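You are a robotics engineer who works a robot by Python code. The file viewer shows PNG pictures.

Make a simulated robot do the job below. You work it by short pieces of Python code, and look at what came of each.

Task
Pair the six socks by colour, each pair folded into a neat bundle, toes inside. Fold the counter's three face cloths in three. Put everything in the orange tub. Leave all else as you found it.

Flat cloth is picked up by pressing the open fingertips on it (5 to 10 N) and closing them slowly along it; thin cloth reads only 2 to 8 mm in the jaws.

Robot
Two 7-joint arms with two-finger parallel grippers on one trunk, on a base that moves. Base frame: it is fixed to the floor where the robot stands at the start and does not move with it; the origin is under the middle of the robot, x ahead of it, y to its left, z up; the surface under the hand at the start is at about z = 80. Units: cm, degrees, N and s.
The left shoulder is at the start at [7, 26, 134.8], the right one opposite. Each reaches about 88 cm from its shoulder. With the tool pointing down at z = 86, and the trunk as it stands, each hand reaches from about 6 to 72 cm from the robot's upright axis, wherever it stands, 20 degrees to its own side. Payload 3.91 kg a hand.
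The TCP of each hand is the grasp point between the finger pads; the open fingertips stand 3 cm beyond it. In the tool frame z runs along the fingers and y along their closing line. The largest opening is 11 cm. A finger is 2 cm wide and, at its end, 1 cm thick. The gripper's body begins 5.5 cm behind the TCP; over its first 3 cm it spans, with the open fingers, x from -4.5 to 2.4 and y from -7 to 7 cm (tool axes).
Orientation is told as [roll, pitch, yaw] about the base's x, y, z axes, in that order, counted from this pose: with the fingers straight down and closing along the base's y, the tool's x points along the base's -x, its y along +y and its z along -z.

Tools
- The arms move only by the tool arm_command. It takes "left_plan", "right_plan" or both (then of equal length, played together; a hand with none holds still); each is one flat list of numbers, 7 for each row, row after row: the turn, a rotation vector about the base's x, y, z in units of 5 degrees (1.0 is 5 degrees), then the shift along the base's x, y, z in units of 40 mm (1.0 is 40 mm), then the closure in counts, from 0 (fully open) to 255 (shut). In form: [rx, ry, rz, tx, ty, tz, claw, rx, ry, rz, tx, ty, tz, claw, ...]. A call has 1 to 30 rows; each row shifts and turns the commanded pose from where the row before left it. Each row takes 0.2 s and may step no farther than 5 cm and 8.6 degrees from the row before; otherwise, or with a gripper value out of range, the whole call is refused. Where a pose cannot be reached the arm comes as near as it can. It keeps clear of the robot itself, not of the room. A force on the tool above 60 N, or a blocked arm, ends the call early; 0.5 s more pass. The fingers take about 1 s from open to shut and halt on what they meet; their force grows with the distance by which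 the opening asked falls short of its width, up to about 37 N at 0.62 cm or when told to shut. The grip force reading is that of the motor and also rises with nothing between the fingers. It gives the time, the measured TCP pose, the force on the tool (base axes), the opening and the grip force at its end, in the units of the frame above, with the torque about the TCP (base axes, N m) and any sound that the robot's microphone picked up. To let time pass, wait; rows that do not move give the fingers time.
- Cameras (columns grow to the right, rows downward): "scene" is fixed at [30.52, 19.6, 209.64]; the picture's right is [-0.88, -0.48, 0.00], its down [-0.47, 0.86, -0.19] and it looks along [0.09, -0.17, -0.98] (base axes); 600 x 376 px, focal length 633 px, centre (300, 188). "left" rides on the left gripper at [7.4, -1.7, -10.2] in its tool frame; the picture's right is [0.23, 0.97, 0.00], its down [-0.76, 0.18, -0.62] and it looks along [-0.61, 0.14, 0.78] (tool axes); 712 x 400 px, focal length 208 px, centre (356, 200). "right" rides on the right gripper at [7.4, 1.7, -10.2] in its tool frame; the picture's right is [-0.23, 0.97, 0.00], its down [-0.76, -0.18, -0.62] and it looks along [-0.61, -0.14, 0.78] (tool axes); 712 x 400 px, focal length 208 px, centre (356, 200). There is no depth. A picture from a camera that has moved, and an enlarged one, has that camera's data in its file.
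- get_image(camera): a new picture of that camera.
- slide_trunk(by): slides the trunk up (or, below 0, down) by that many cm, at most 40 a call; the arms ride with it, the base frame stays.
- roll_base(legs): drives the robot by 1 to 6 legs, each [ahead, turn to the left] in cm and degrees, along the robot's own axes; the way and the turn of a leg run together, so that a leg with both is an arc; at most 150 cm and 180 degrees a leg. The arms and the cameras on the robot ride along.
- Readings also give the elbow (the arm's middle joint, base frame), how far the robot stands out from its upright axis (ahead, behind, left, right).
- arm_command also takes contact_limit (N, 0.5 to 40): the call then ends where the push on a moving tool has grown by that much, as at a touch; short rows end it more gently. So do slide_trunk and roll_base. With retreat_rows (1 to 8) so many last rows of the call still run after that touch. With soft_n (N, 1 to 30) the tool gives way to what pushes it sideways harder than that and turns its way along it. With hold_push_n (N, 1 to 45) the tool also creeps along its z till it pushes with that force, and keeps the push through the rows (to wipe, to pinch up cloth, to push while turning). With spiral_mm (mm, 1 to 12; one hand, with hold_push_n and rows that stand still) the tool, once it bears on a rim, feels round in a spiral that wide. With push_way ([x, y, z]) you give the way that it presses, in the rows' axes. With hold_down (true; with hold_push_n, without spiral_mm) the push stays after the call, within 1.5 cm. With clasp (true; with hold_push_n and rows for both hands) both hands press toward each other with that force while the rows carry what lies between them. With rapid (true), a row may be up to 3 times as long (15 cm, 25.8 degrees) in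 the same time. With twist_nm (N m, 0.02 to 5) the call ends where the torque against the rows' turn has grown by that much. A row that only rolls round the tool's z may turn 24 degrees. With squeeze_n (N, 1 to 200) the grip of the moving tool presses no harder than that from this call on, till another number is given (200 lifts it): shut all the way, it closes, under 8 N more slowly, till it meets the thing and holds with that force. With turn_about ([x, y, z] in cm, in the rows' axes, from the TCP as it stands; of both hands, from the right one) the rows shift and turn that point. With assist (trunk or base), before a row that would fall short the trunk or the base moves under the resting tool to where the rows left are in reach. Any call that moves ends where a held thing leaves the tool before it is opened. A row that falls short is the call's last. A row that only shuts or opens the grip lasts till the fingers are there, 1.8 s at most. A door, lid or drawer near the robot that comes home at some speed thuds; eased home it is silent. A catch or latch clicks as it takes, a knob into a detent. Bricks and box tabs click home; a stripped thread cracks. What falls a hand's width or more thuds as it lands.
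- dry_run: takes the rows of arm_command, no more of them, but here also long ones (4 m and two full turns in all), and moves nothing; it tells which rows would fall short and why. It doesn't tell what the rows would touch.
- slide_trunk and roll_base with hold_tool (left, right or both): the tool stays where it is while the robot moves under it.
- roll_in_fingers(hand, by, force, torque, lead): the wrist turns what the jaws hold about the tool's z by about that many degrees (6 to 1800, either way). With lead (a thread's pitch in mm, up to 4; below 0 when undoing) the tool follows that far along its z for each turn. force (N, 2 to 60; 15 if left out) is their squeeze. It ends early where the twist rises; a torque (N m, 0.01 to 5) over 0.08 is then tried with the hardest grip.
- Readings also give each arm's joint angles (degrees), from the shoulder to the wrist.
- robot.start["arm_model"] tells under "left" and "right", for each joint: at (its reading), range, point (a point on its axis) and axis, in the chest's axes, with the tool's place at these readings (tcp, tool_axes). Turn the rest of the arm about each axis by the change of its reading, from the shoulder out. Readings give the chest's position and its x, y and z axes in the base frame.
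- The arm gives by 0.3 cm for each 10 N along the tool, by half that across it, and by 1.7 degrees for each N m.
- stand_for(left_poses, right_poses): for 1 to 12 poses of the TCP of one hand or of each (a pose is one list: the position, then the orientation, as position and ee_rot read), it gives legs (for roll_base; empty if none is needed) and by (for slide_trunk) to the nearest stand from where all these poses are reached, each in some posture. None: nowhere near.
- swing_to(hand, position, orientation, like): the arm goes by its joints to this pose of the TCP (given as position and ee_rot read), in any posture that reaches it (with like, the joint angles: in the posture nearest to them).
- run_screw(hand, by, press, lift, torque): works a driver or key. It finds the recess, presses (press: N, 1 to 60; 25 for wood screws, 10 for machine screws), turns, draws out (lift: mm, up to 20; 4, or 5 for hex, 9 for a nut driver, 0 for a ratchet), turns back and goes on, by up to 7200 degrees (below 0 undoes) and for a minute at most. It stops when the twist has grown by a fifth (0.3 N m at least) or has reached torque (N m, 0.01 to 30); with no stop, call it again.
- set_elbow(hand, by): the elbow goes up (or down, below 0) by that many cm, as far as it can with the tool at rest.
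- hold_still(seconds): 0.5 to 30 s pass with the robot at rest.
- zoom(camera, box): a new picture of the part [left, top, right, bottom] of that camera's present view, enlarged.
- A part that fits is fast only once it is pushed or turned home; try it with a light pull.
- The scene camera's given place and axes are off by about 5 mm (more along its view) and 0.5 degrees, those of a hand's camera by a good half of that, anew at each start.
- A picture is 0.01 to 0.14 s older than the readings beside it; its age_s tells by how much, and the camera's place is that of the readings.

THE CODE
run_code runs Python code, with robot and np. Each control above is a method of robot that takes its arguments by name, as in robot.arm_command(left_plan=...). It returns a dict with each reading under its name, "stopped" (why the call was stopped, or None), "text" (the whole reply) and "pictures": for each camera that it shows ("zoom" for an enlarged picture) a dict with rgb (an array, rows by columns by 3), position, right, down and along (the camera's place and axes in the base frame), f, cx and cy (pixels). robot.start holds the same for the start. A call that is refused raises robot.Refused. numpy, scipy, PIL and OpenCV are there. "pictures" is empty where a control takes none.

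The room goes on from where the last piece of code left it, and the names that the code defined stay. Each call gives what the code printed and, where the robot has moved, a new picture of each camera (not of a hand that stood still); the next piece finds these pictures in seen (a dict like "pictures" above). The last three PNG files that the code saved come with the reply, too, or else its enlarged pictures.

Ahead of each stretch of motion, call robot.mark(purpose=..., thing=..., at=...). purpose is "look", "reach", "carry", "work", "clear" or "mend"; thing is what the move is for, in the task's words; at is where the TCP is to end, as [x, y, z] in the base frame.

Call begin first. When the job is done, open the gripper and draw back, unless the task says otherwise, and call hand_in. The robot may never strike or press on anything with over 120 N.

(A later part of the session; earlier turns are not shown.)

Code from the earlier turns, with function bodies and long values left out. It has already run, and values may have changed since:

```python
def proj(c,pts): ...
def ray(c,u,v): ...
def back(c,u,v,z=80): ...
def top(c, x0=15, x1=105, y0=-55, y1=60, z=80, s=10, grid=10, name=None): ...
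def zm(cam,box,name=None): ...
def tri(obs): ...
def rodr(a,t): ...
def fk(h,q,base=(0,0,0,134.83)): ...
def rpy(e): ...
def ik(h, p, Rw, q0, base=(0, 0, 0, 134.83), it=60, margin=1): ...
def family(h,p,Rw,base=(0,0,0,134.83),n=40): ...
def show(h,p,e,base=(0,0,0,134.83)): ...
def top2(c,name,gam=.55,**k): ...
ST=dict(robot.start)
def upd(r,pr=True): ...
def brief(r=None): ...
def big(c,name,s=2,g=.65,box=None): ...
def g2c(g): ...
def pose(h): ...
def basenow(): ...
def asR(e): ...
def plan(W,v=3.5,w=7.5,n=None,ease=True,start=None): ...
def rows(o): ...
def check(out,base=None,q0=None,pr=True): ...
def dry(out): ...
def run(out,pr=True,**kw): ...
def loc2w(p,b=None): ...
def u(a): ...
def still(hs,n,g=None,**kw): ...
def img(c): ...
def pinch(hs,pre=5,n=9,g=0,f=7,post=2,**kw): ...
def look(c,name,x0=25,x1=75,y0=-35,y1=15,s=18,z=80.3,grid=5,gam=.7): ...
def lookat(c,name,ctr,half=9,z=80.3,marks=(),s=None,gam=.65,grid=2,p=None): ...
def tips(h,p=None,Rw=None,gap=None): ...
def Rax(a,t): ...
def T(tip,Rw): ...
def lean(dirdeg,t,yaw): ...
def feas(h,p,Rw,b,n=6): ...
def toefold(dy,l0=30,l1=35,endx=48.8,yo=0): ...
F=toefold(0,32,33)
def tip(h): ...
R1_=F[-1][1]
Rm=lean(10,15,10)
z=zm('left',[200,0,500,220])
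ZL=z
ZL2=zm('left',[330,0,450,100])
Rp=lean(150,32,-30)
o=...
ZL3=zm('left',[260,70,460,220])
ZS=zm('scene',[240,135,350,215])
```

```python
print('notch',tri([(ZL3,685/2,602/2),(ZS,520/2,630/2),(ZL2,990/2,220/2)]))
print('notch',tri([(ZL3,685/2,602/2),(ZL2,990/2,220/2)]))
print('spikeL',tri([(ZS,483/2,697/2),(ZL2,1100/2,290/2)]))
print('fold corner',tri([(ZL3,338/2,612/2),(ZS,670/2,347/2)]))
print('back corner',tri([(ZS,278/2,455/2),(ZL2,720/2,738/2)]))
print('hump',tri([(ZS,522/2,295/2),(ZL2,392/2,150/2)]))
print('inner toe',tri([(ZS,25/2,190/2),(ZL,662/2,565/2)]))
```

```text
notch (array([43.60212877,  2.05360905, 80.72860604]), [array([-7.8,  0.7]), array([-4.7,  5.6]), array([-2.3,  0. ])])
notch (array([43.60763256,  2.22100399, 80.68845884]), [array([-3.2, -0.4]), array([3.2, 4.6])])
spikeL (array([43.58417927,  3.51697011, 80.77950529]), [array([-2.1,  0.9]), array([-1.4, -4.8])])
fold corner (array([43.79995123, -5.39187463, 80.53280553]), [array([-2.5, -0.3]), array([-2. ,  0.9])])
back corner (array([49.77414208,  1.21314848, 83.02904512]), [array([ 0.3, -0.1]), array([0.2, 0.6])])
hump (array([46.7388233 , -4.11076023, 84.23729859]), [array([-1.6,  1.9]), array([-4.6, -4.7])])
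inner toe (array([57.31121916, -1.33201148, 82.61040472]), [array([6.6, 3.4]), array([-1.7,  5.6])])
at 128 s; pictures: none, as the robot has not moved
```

```python
robot.mark(purpose='mend',thing='red pair of socks (outer toe fell back)',at=[43.4,1.9,83.3])
Rg=lean(157,17,-23)
o=plan({'left':[(T([41,3,81.6],lean(153,26,-27)),lean(153,26,-27),6.4),(T([44.1,1.6,80.7],Rg),Rg,6.4)]},v=1.0,w=4)
check(o);r=run(o)
z=zm('left',[260,70,460,220]);big(z,'a.png',s=2);p=lookat('scene','b.png',(47,0),half=9,z=81,marks=tips('left'))
```

```text
left rows 8 maxerr 0.01 elbow max [ 36.  37. 119.] min [ 24.  27. 114.] wrist max [ 41.  16. 109.] end q [  79.   27. -116.  117.  -53.  -35.  136.]
t 130.1 stopped: None base [3.77, -21.03, 11.6] chest [3.88, -20.78, 126.75]
  left [43.29, 1.95, 83.55] [-0.2, -17.1, -22.8] F [-0.1, 0.1, 0.2] gap 6.42 0.1 elb [35.9, 27.2, 118.7] q [79.1, 26.6, -116.2, 116.4, -52.9, -35.2, 136.4]
  right [41.73, -45.0, 90.02] [0.0, -0.3, 63.2] F [-0.3, 0.3, -0.2] gap 11.01 0.0 elb [46.6, -67.0, 123.3] q [85.0, 51.7, -113.0, 139.0, -73.8, -22.3, 123.2]
  * left joints allow a turn about the tool's z of : [310.0, -40.0]
at 130 s; pictures: scene, left, a.png, b.png
```

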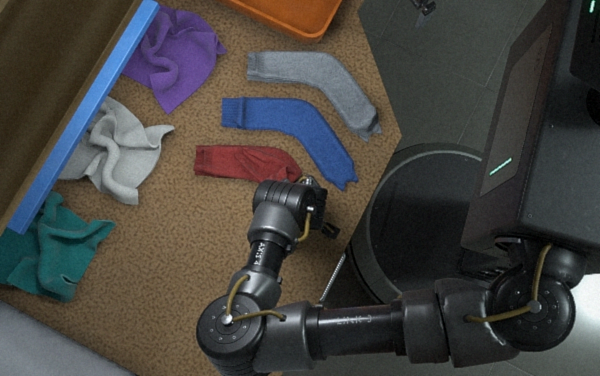

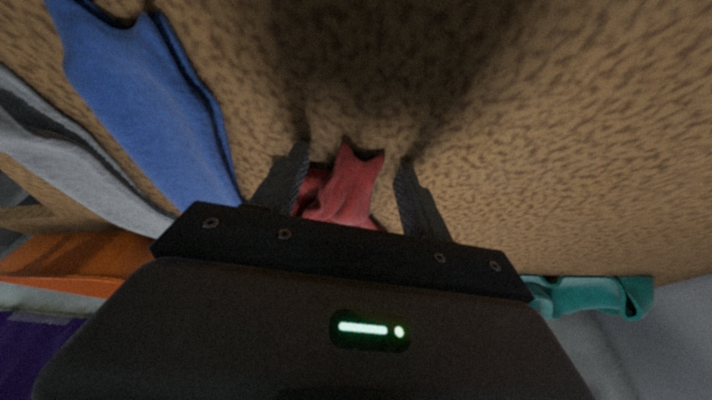

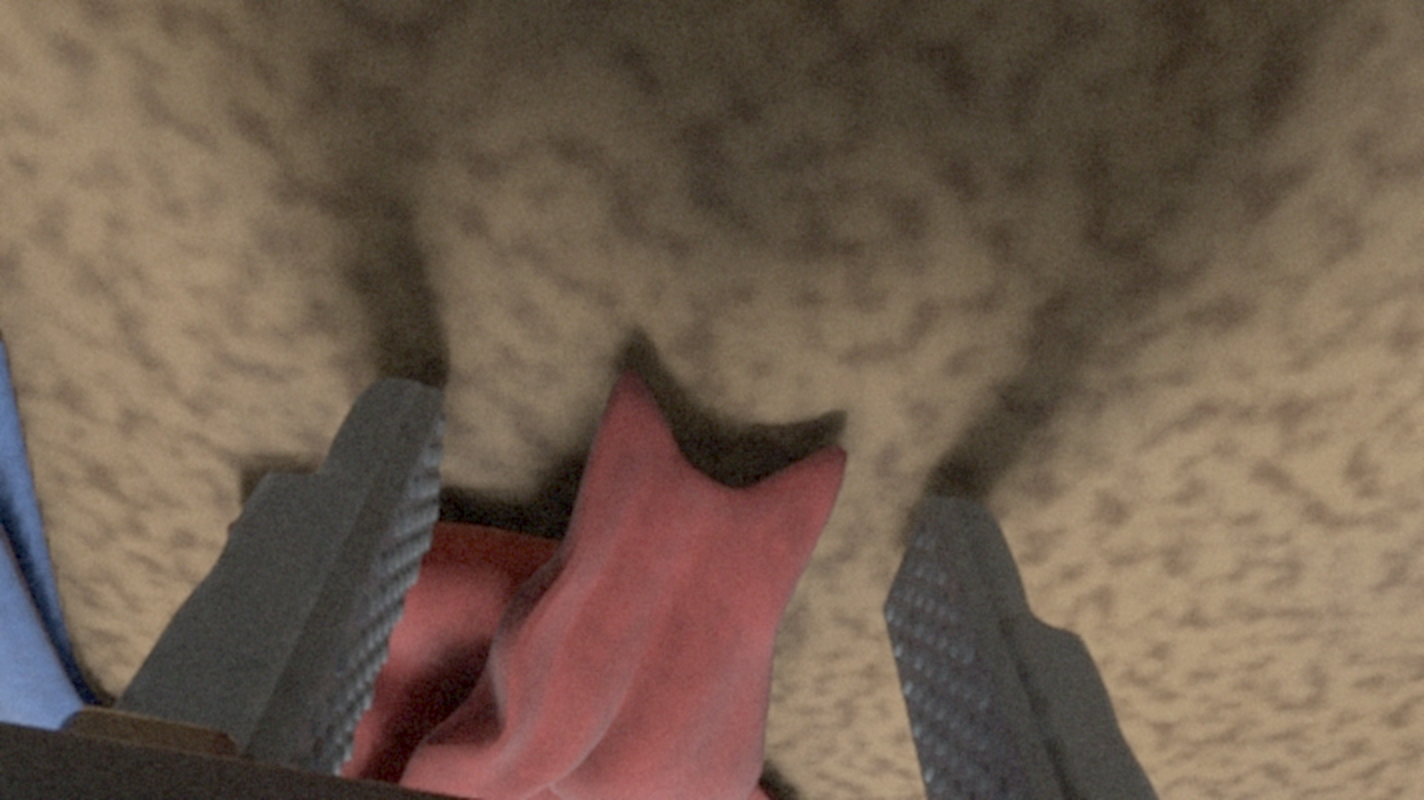

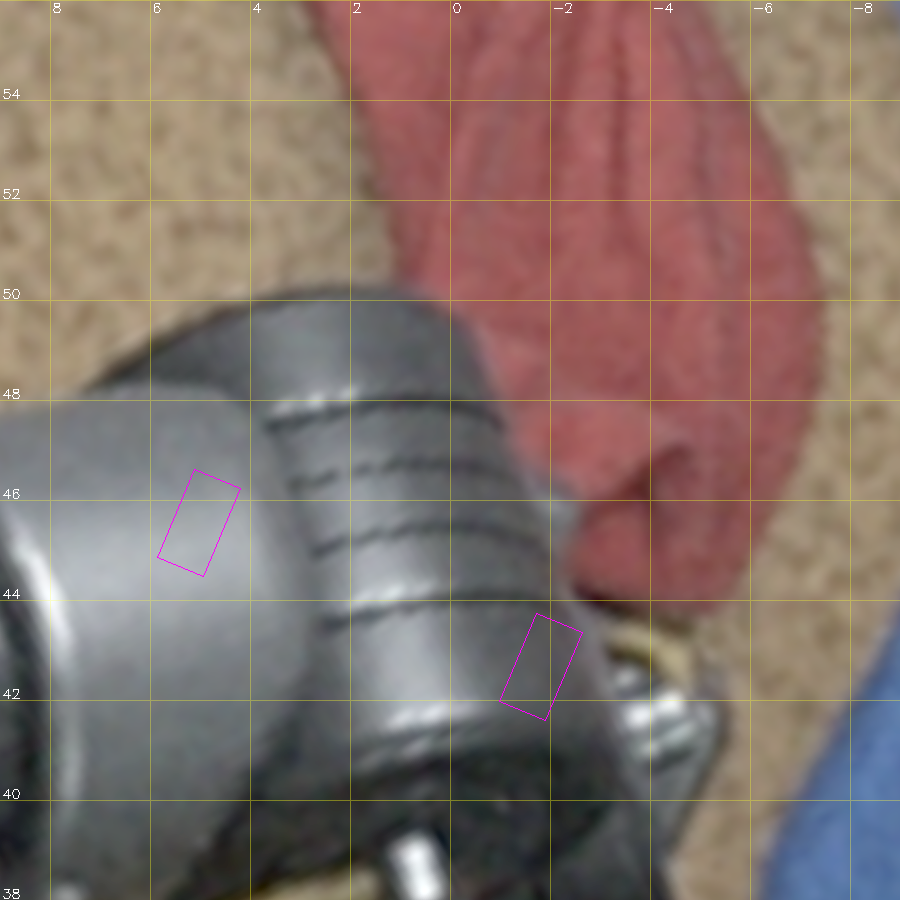

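```python
o=plan({'left':[(T([44.6,1.55,80.7],Rg),Rg,3.5),(T([44.7,1.5,80.7],Rg),Rg,0)]},n=7,ease=False);r=run(o,pr=False)
r=still('left',3)
if ST['left_finger_gap']>0.12:
    robot.mark(purpose='mend',thing='red pair of socks (fold the toe in)',at=[54.3,-2,87])
    L_=[([45.2,1,85],lean(157,5,-20)),([48.5,-.8,88],lean(-15,10,-15)),([52,-1.7,86.5],lean(-10,22,-10)),([53.2,-1.9,84.6],lean(-8,26,-8))]
    o=plan({'left':[(T(p_,R_),R_) for p_,R_ in L_]},v=1.6,w=6);check(o);dry(o);r=run(o)
z=zm('left',[230,30,470,230]);big(z,'a.png',s=2);p=lookat('left','b.png',(50,-2),half=10,z=81.3,marks=tips('left'),p=z)
```

```text
t 133.7 stopped: None base [3.77, -21.03, 11.6] chest [3.89, -20.81, 126.75]
  left [43.84, 1.88, 83.56] [0.2, -17.3, -23.4] F [-0.1, 0.1, 0.0] gap 0.45 35.7 elb [36.0, 27.1, 118.8] q [79.1, 26.3, -115.9, 115.5, -52.9, -34.9, 135.4]
  right [41.74, -45.02, 90.01] [0.0, -0.3, 63.2] F [-0.4, 0.3, -0.2] gap 11.01 0.1 elb [46.6, -67.0, 123.3] q [85.0, 51.7, -113.0, 139.0, -73.7, -22.3, 123.2]
  * left_mean force : [-0.24, -0.12, 0.1]
  * right_mean force : [-0.38, 0.34, -0.25]
  * left joints allow a turn about the tool's z of : [310.0, -40.0]
left rows 13 maxerr 0.02 elbow max [ 43.  27. 126.] min [ 36.  -0. 119.] wrist max [ 62.   6. 117.] end q [  83.  -18. -142.   32.  -80.   51.  116.]
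dry: every row is in reach
t 136.7 stopped: None base [3.77, -21.03, 11.6] chest [3.89, -20.85, 126.81]
  left [54.49, -2.13, 87.35] [-0.1, 26.2, -7.8] F [-0.4, -0.2, -0.4] gap 0.45 35.1 elb [42.7, 1.2, 121.9] q [86.2, -16.5, -145.1, 41.2, -70.7, 53.6, 126.6]
  right [41.74, -45.05, 90.01] [0.0, -0.3, 63.2] F [-0.2, 0.1, -0.5] gap 11.01 0.0 elb [46.6, -67.0, 123.3] q [84.9, 51.7, -113.0, 138.9, -73.7, -22.4, 123.2]
  * left joints allow a turn about the tool's z of : [300.0, -60.0]
at 137 s; pictures: scene, left, a.png, b.png
```

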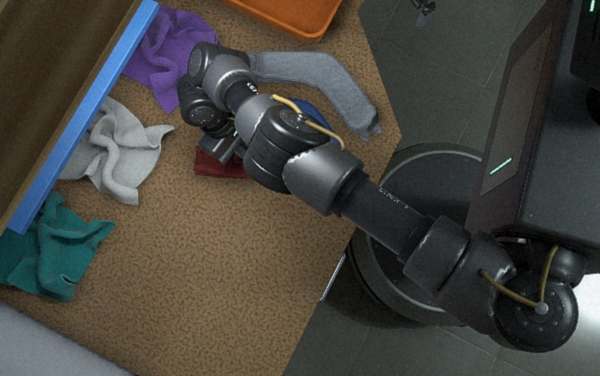

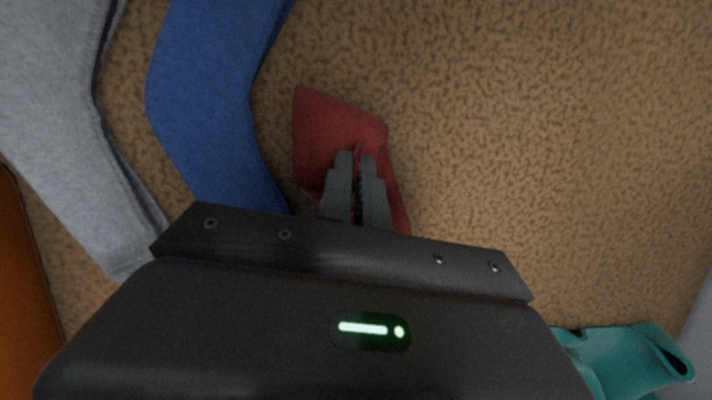

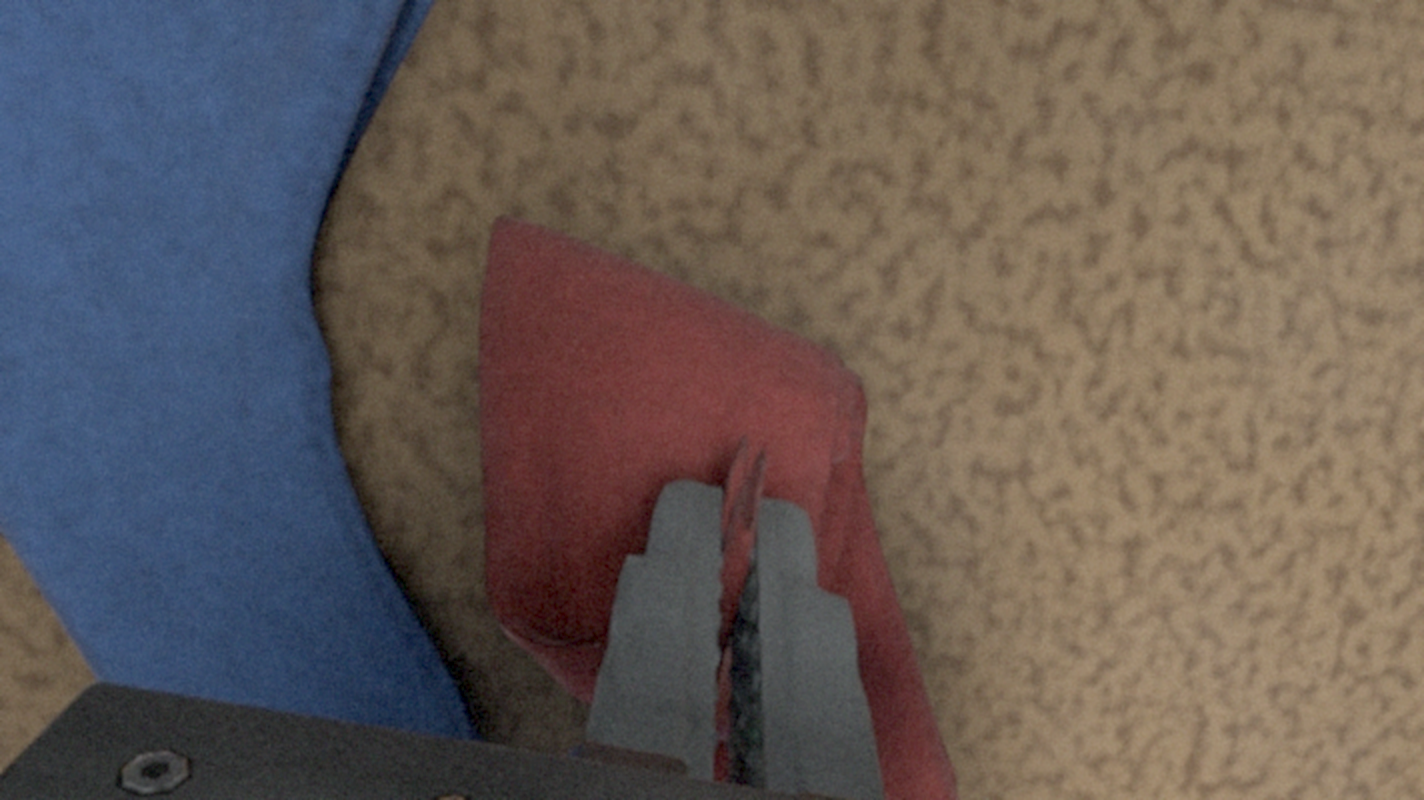

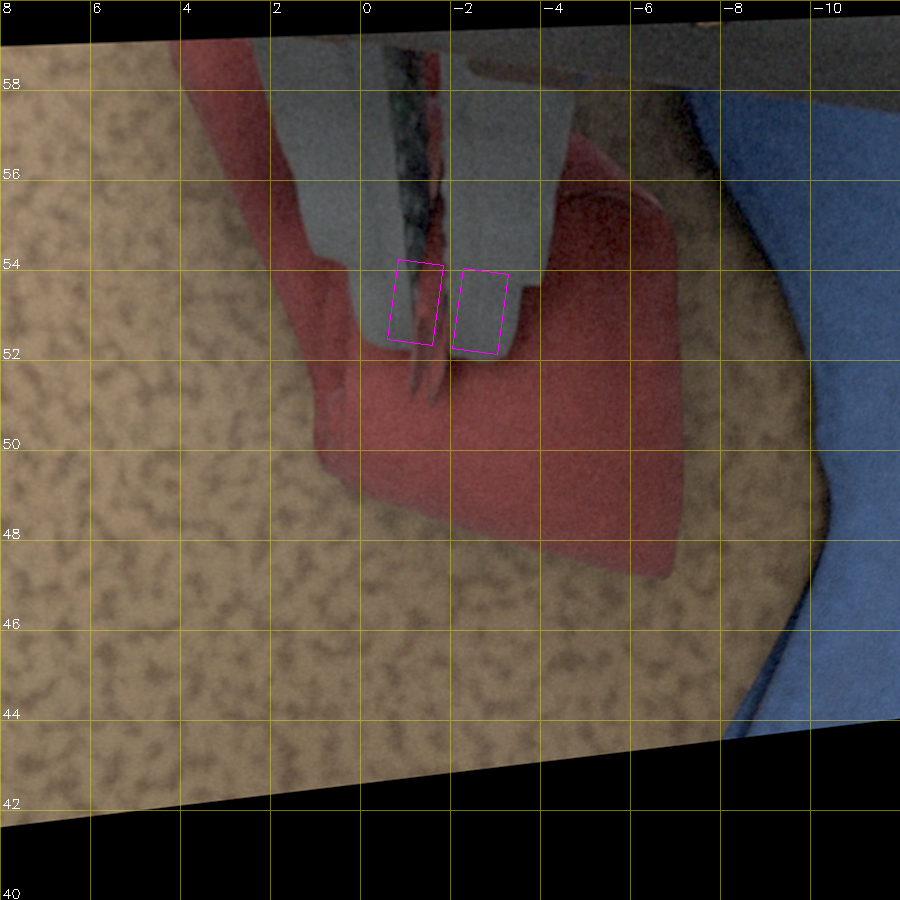

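```python
robot.mark(purpose='mend',thing='red pair of socks (lay the toe back)',at=[35.7,3.4,83.8])
L_=[([47,-1,88],lean(-12,22,-12)),([40,1.3,86.5],lean(-20,20,-20)),([35.8,3.2,83],lean(-25,18,-25)),([34.6,3.9,81],lean(-25,18,-25))]
o=plan({'left':[(T(p_,R_),R_) for p_,R_ in L_]},v=1.8,w=6);check(o);dry(o);r=run(o)
z=zm('left',[200,60,500,260]);big(z,'a.png',s=2);p=look('scene','b.png',y0=-25,y1=25)
```

```text
left rows 15 maxerr 0.01 elbow max [ 43.  20. 127.] min [ 41.   1. 122.] wrist max [ 61.   0. 116.] end q [  85.   13. -124.  110.  -68.   -1.  148.]
dry: every row is in reach
t 140.4 stopped: None base [3.77, -21.03, 11.6] chest [3.9, -20.8, 126.71]
  left [35.53, 3.51, 83.78] [0.2, 18.0, -25.0] F [-0.1, 0.2, 0.2] gap 0.45 35.5 elb [40.6, 19.5, 121.9] q [85.3, 12.9, -123.9, 109.8, -67.8, -0.4, 148.5]
  right [41.74, -45.02, 90.01] [0.0, -0.3, 63.2] F [-0.2, 0.2, -0.3] gap 11.01 0.0 elb [46.6, -67.0, 123.3] q [85.0, 51.8, -112.9, 139.1, -73.8, -22.2, 123.3]
  * left joints allow a turn about the tool's z of : [320.0, -20.0]
at 140 s; pictures: scene, left, a.png, b.png
```

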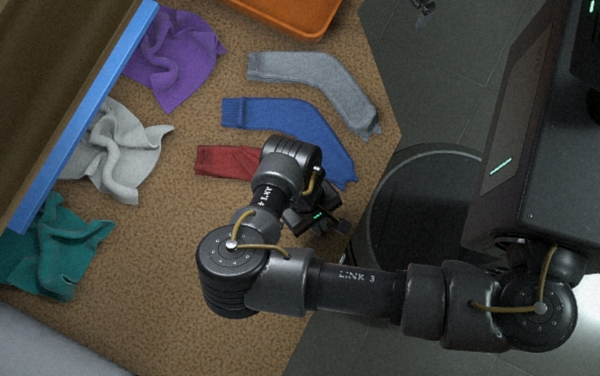

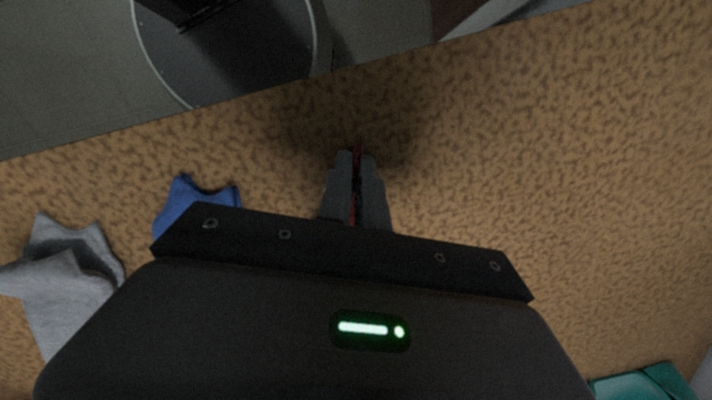

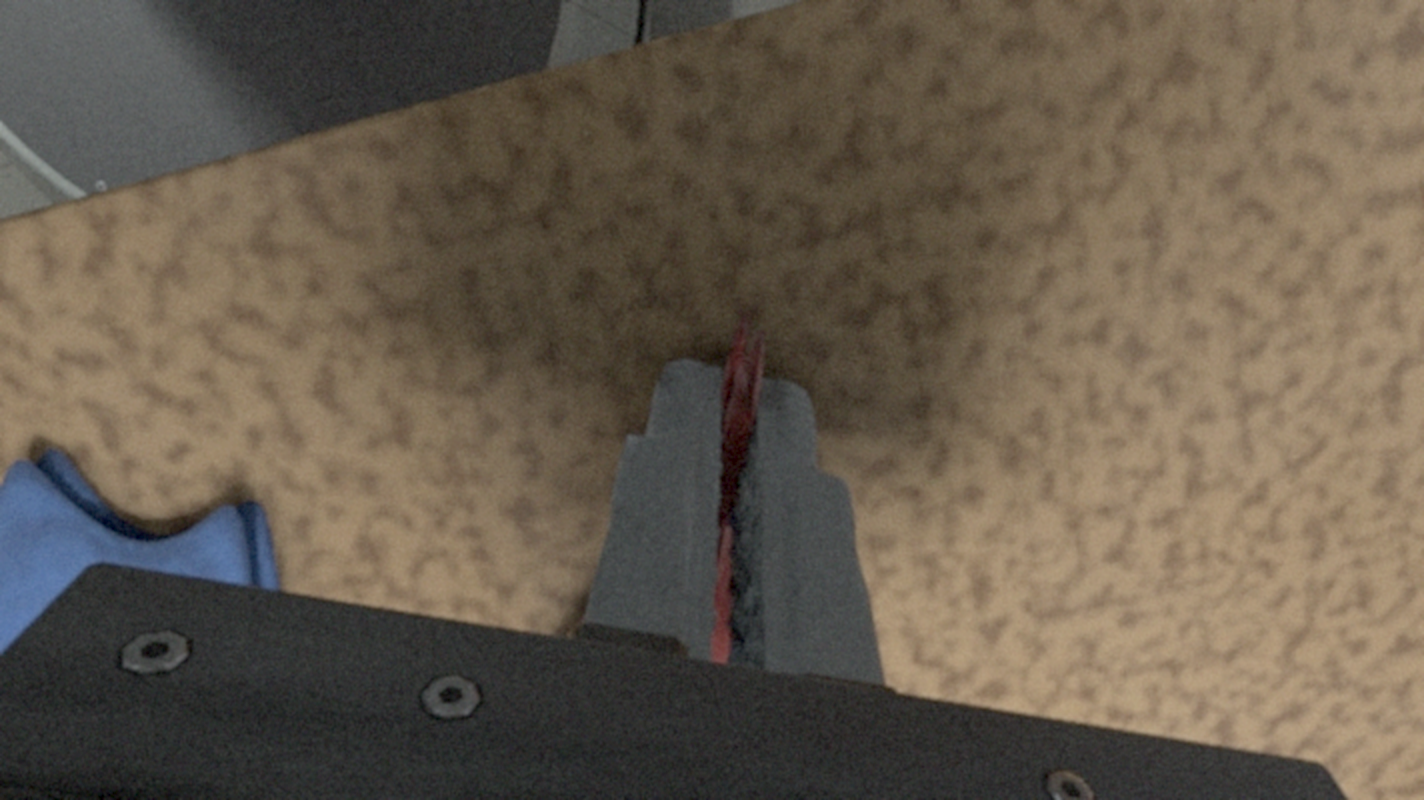

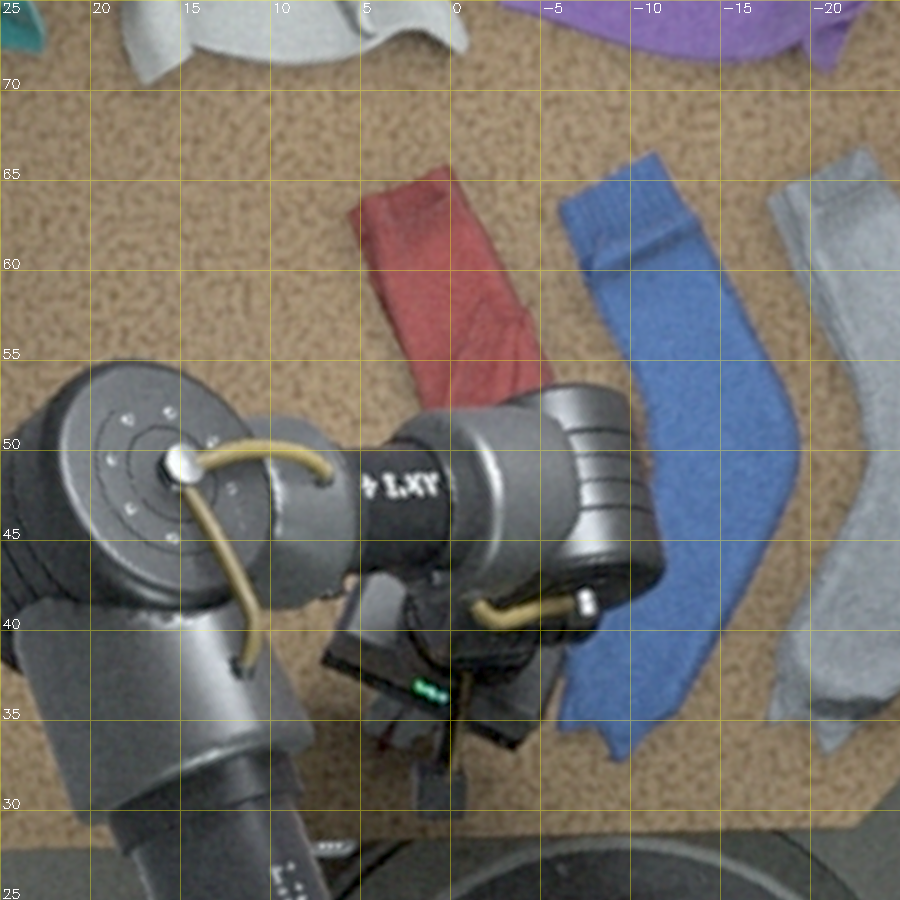

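```python
r=still('left',6,g=6.5)
o=plan({'left':[(T([34.8,3.8,84.3],lean(-25,10,-32)),lean(-25,10,-32),6),([35.6,3.5,87],[0,0,-100],3.6),([35.7,3.4,85.2],[0,0,-117],3.4)]},v=2.5,w=8)
check(o);r=run(o)
z=zm('left',[200,40,540,260]);big(z,'a.png',s=2);p=lookat('left','b.png',(40,2),half=10,z=80.3,marks=tips('left'),p=z)
```

```text
t 143.4 stopped: None base [3.77, -21.03, 11.6] chest [3.89, -20.81, 126.71]
  left [35.48, 3.54, 83.86] [0.2, 18.1, -24.9] F [0.1, 0.1, -0.1] gap 6.57 0.0 elb [40.6, 19.5, 122.0] q [85.3, 13.0, -123.9, 110.0, -67.9, -0.4, 148.5]
  right [41.74, -45.03, 90.01] [0.0, -0.3, 63.2] F [-0.2, 0.2, -0.3] gap 11.01 0.0 elb [46.6, -67.0, 123.3] q [85.0, 51.7, -112.9, 139.1, -73.8, -22.2, 123.3]
  * left_mean force : [0.13, 0.15, -0.04]
  * right_mean force : [-0.16, 0.19, -0.32]
  * left joints allow a turn about the tool's z of : [320.0, -20.0]
left rows 14 maxerr 0.02 elbow max [ 41.  24. 125.] min [ 39.  20. 122.] wrist max [ 43.   4. 113.] end q [  88.   20. -126.  124.  -59.  -21.   61.]
t 146.6 stopped: None base [3.77, -21.03, 11.6] chest [3.88, -20.78, 126.68]
  left [35.69, 3.45, 85.2] [-0.1, 0.0, -117.1] F [0.1, 0.2, 0.1] gap 3.45 0.0 elb [39.2, 23.3, 124.0] q [88.7, 19.0, -127.1, 124.0, -58.2, -20.9, 60.5]
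  right [41.73, -45.0, 90.03] [0.0, -0.3, 63.2] F [-0.1, 0.2, -0.4] gap 11.01 0.1 elb [46.6, -67.0, 123.3] q [85.1, 51.8, -112.9, 139.1, -73.8, -22.2, 123.3]
  * left joints allow a turn about the tool's z of : [230.0, -110.0]
at 147 s; pictures: scene, left, a.png, b.png
```

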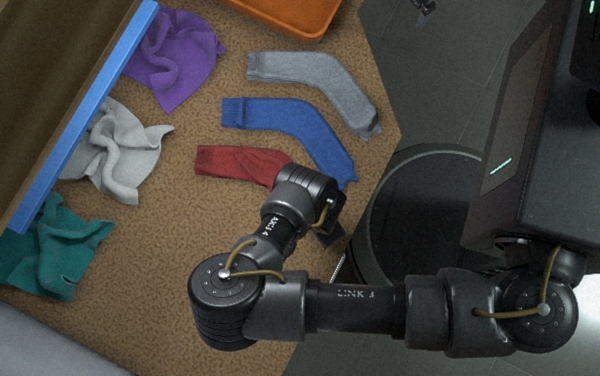

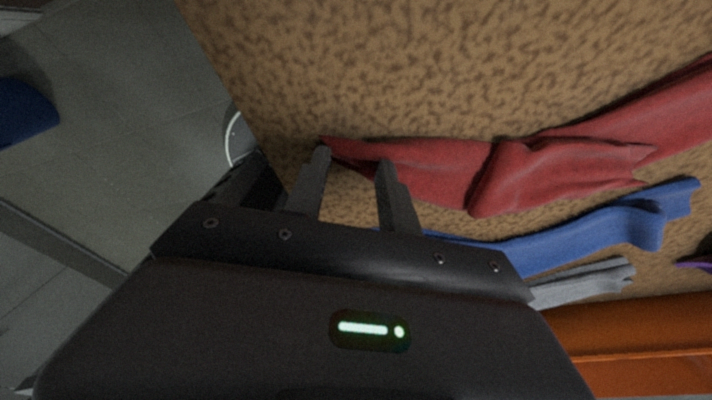

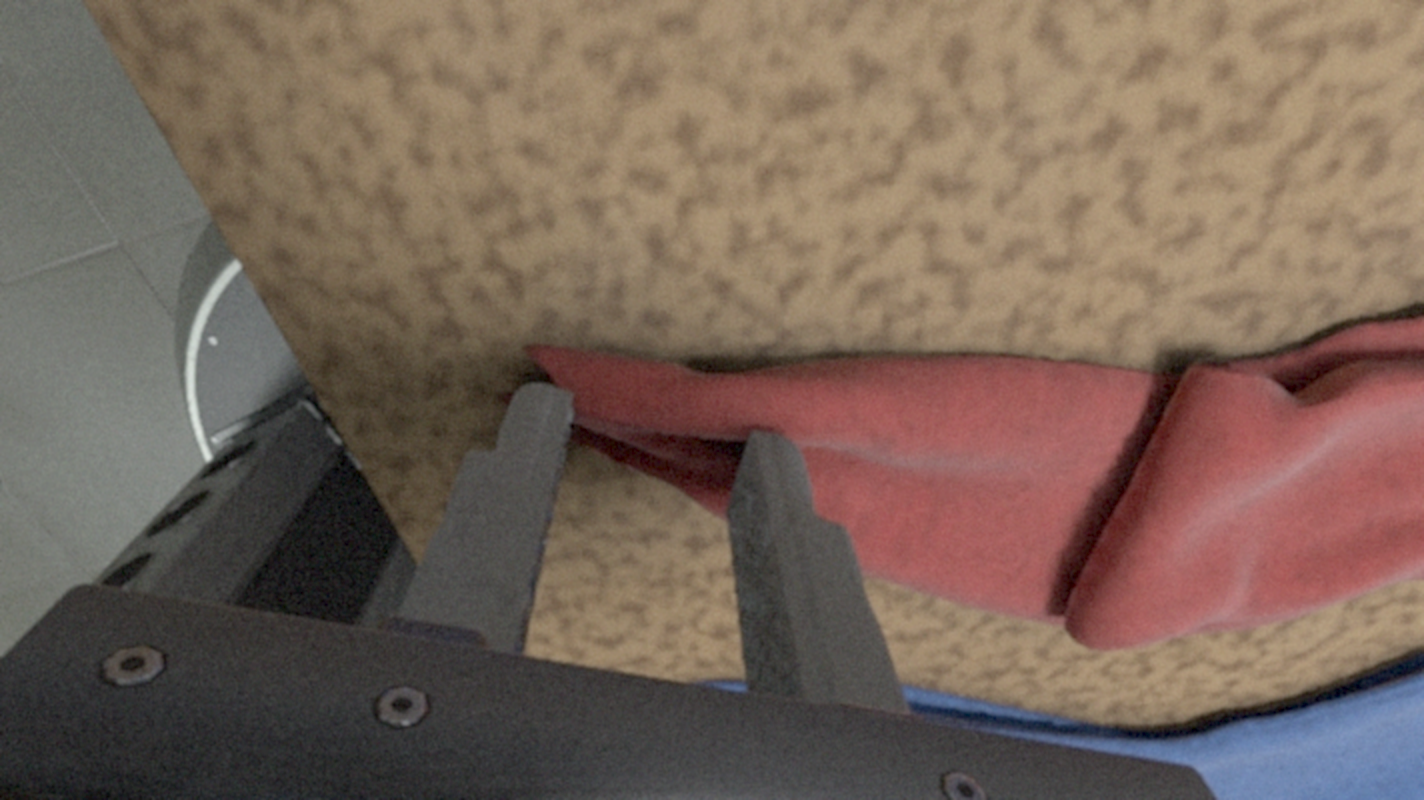

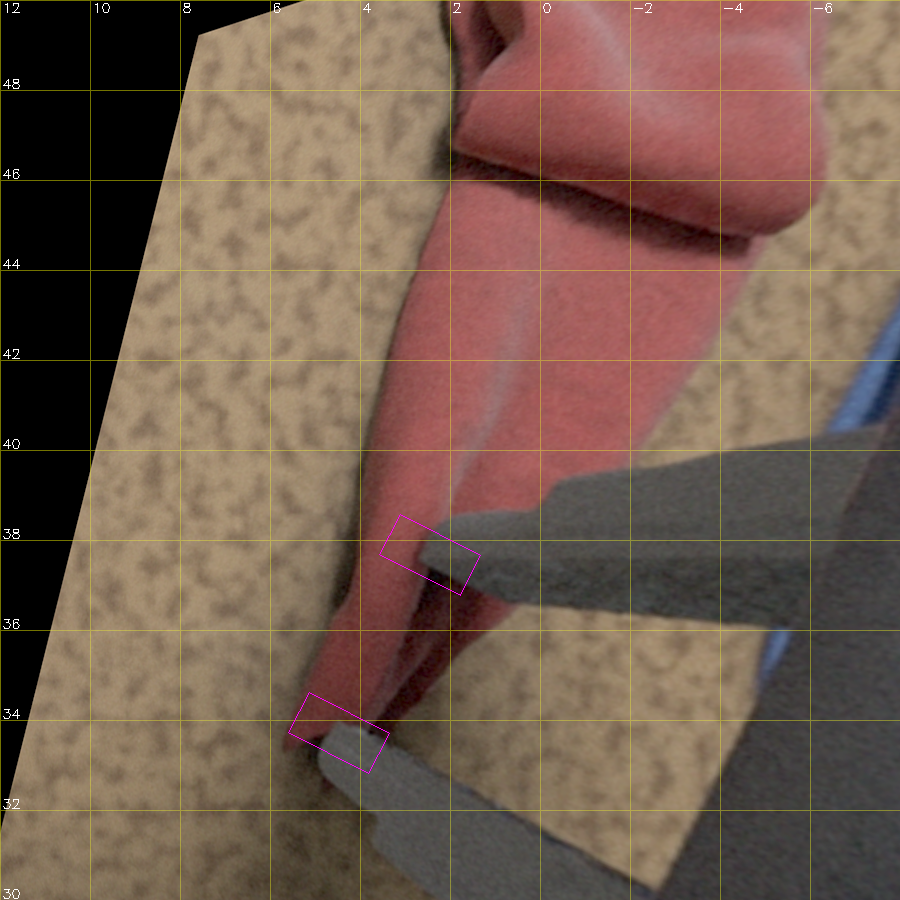

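```python
robot.mark(purpose='mend',thing='red pair of socks (pinch the outer toe)',at=[35.9,3.3,83.2])
o=plan({'left':[([35.9,3.3,83.8],[0,0,-117],3.4)]},v=1,ease=False);r=run(o,pr=False)
r=pinch('left',pre=5,n=7)
z=zm('left',[280,90,440,210]);big(z,'a.png',s=2)
if ST['left_finger_gap']>0.15:
    robot.mark(purpose='work',thing='red pair of socks (fold the toe in)',at=[52,-1.9,86.3])
    L_=[([38.5,2,85],lean(153,0,-115)),([44,-.2,88.5],lean(-15,5,-105)),([48.8,-1.4,86.5],lean(-8,14,-97)),([50.8,-1.8,83.7],lean(-3,20,-93))]
    o=plan({'left':[(T(p_,R_),R_) for p_,R_ in L_]},v=1.8,w=6);check(o);dry(o);r=run(o)
z=zm('left',[200,40,540,260]);big(z,'b.png',s=2);p=lookat('left','c.png',(50,-2),half=10,z=81.3,marks=tips('left'),p=z)
```

```text
t 152.6 stopped: None base [3.77, -21.03, 11.6] chest [3.87, -20.86, 126.68]
  left [35.99, 3.14, 83.27] [0.4, 0.1, -116.8] F [0.9, -0.8, 5.9] gap 0.36 37.0 elb [39.0, 23.1, 122.2] q [85.9, 18.8, -127.2, 121.0, -57.3, -22.7, 58.3]
  right [41.72, -45.05, 90.0] [0.0, -0.3, 63.2] F [-0.3, 0.4, -0.3] gap 11.01 0.0 elb [46.7, -67.0, 123.3] q [85.1, 51.7, -112.9, 139.1, -73.8, -22.2, 123.3]
  * left_mean force : [1.04, -0.43, 5.96]
  * right_mean force : [-0.16, 0.37, -0.39]
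  * left joints allow a turn about the tool's z of : [230.0, -110.0]
left rows 14 maxerr 0.01 elbow max [ 43.  23. 129.] min [ 39.   9. 122.] wrist max [ 58.   3. 118.] end q [  89.   -3. -127.   66.  -67.   30.   54.]
dry: every row is in reach
t 155.9 stopped: None base [3.77, -21.03, 11.6] chest [3.88, -20.79, 126.81]
  left [51.74, -1.81, 86.32] [-20.2, -0.3, -93.1] F [-0.1, -0.1, -0.2] gap 0.36 37.4 elb [43.1, 9.5, 123.6] q [87.9, -2.8, -126.2, 64.8, -67.9, 29.4, 52.9]
  right [41.73, -45.01, 90.03] [0.0, -0.3, 63.2] F [-0.2, 0.3, -0.2] gap 11.01 0.0 elb [46.6, -67.0, 123.3] q [84.9, 51.7, -113.0, 138.9, -73.7, -22.4, 123.1]
  * left joints allow a turn about the tool's z of : [240.0, -130.0]
at 156 s; pictures: scene, left, a.png, b.png, c.png
```

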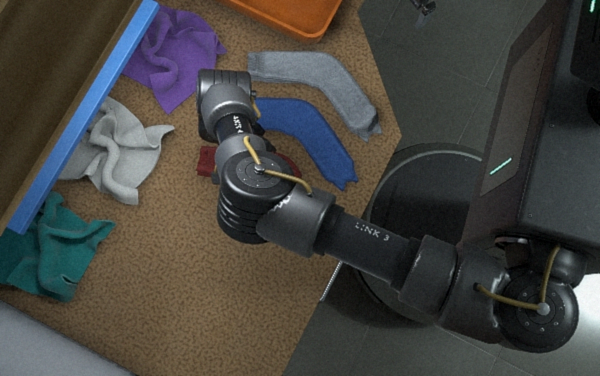

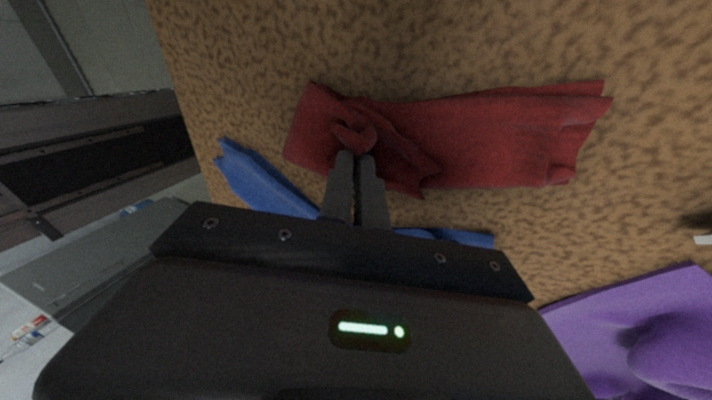

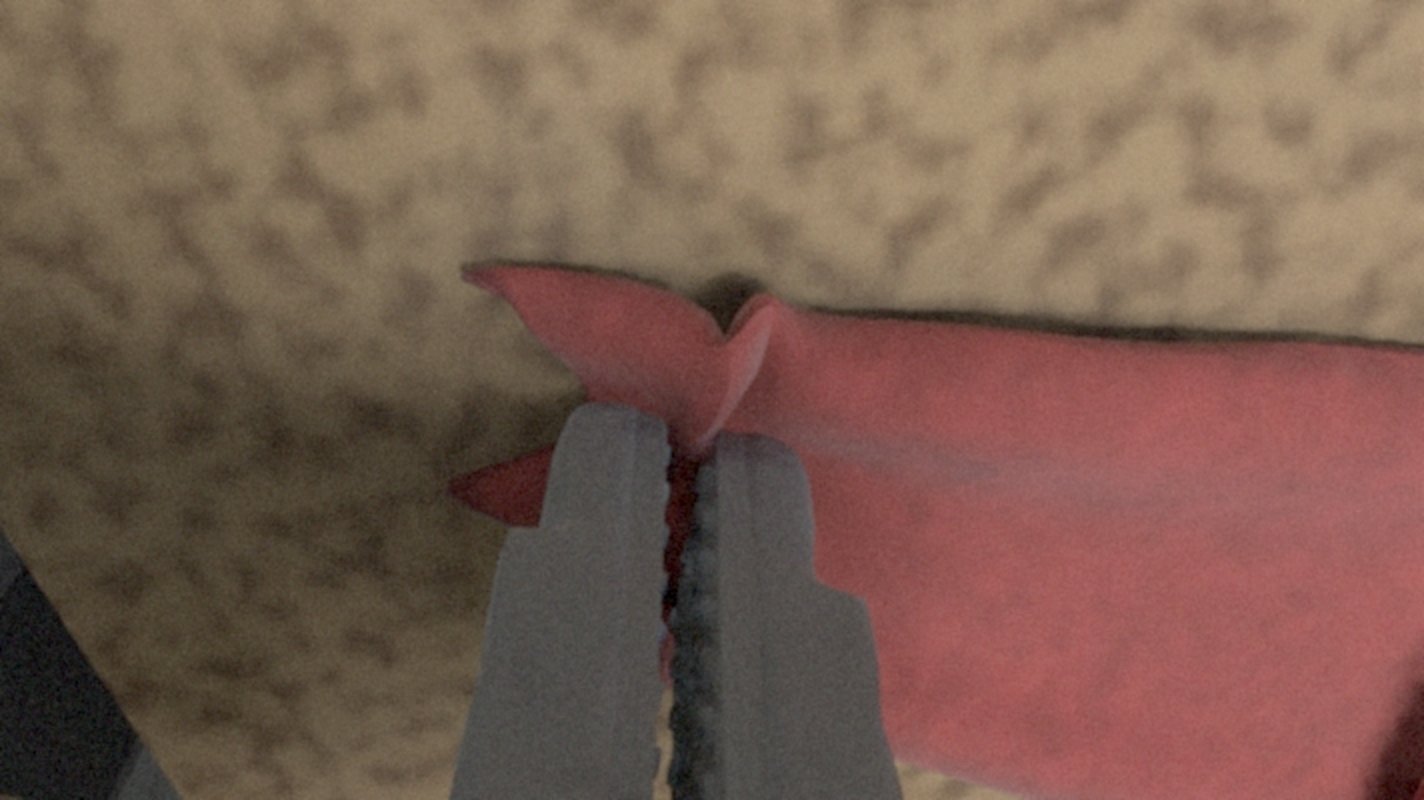

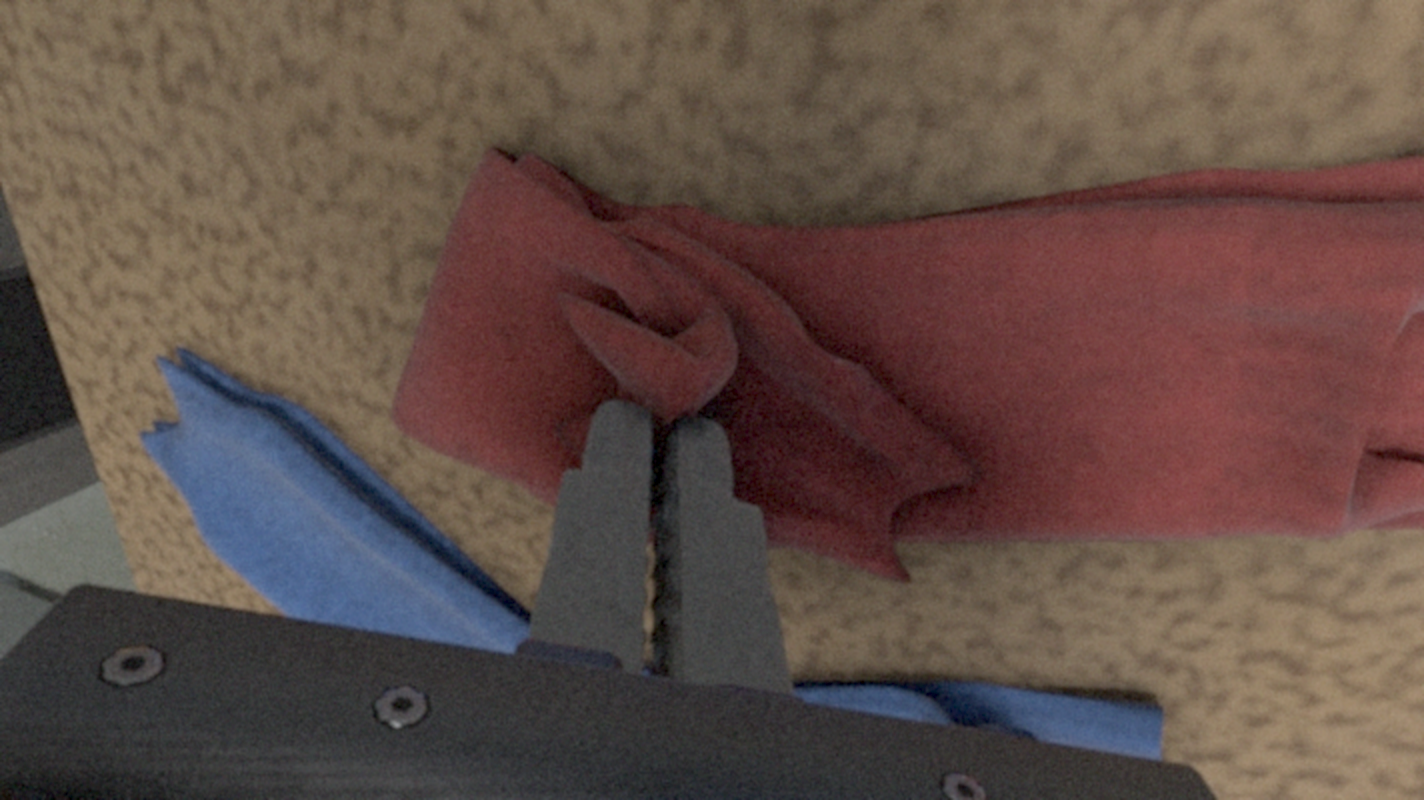

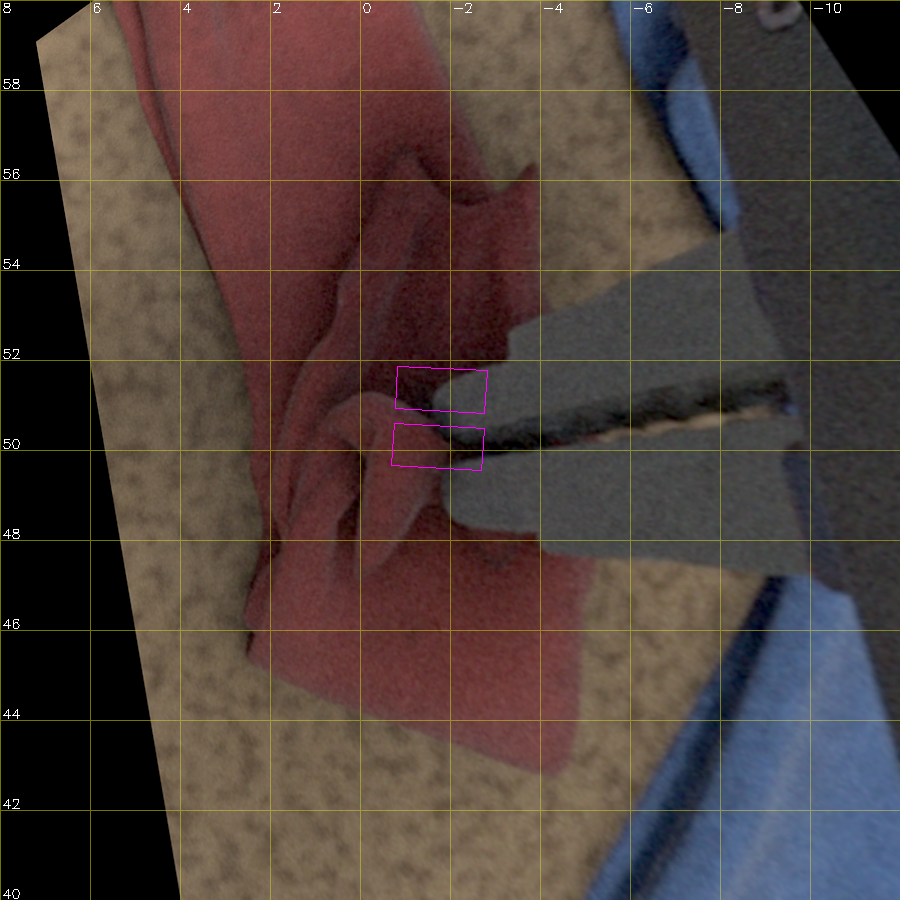

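```python
robot.mark(purpose='clear',thing='red pair of socks',at=[58,3,90])
Re=lean(-3,20,-93)
o=plan({'left':[(T([51.7,-1.6,83.7],Re),Re,0),(T([52.2,-1.6,84.2],Re),Re,1.2),(T([53.5,-1.6,85],Re),Re,4)]},v=.5,ease=False);r=run(o,pr=False)
o=plan({'left':[([56,-0.5,90.5],lean(0,8,-82),4.5),([59,2.5,90],[0,0,-70],5)]},v=2.5);r=run(o)
z=zm('left',[160,20,500,240]);big(z,'b.png',s=2);p=lookat('left','c.png',(55,0),half=13,z=81.0,marks=tips('left'),p=z)
```

```text
t 159.4 stopped: None base [3.77, -21.03, 11.6] chest [3.89, -20.83, 126.81]
  left [58.99, 2.54, 89.94] [0.0, -0.2, -69.9] F [0.2, 0.0, -0.5] gap 5.01 0.1 elb [42.0, 16.2, 126.0] q [91.0, 7.9, -117.1, 72.2, -64.2, 8.9, 74.5]
  right [41.74, -45.04, 90.01] [0.0, -0.3, 63.2] F [-0.1, 0.4, -0.3] gap 11.01 0.1 elb [46.6, -67.0, 123.3] q [84.9, 51.7, -113.0, 138.9, -73.7, -22.4, 123.1]
  * left joints allow a turn about the tool's z of : [260.0, -110.0]
at 159 s; pictures: scene, left, b.png, c.png
```

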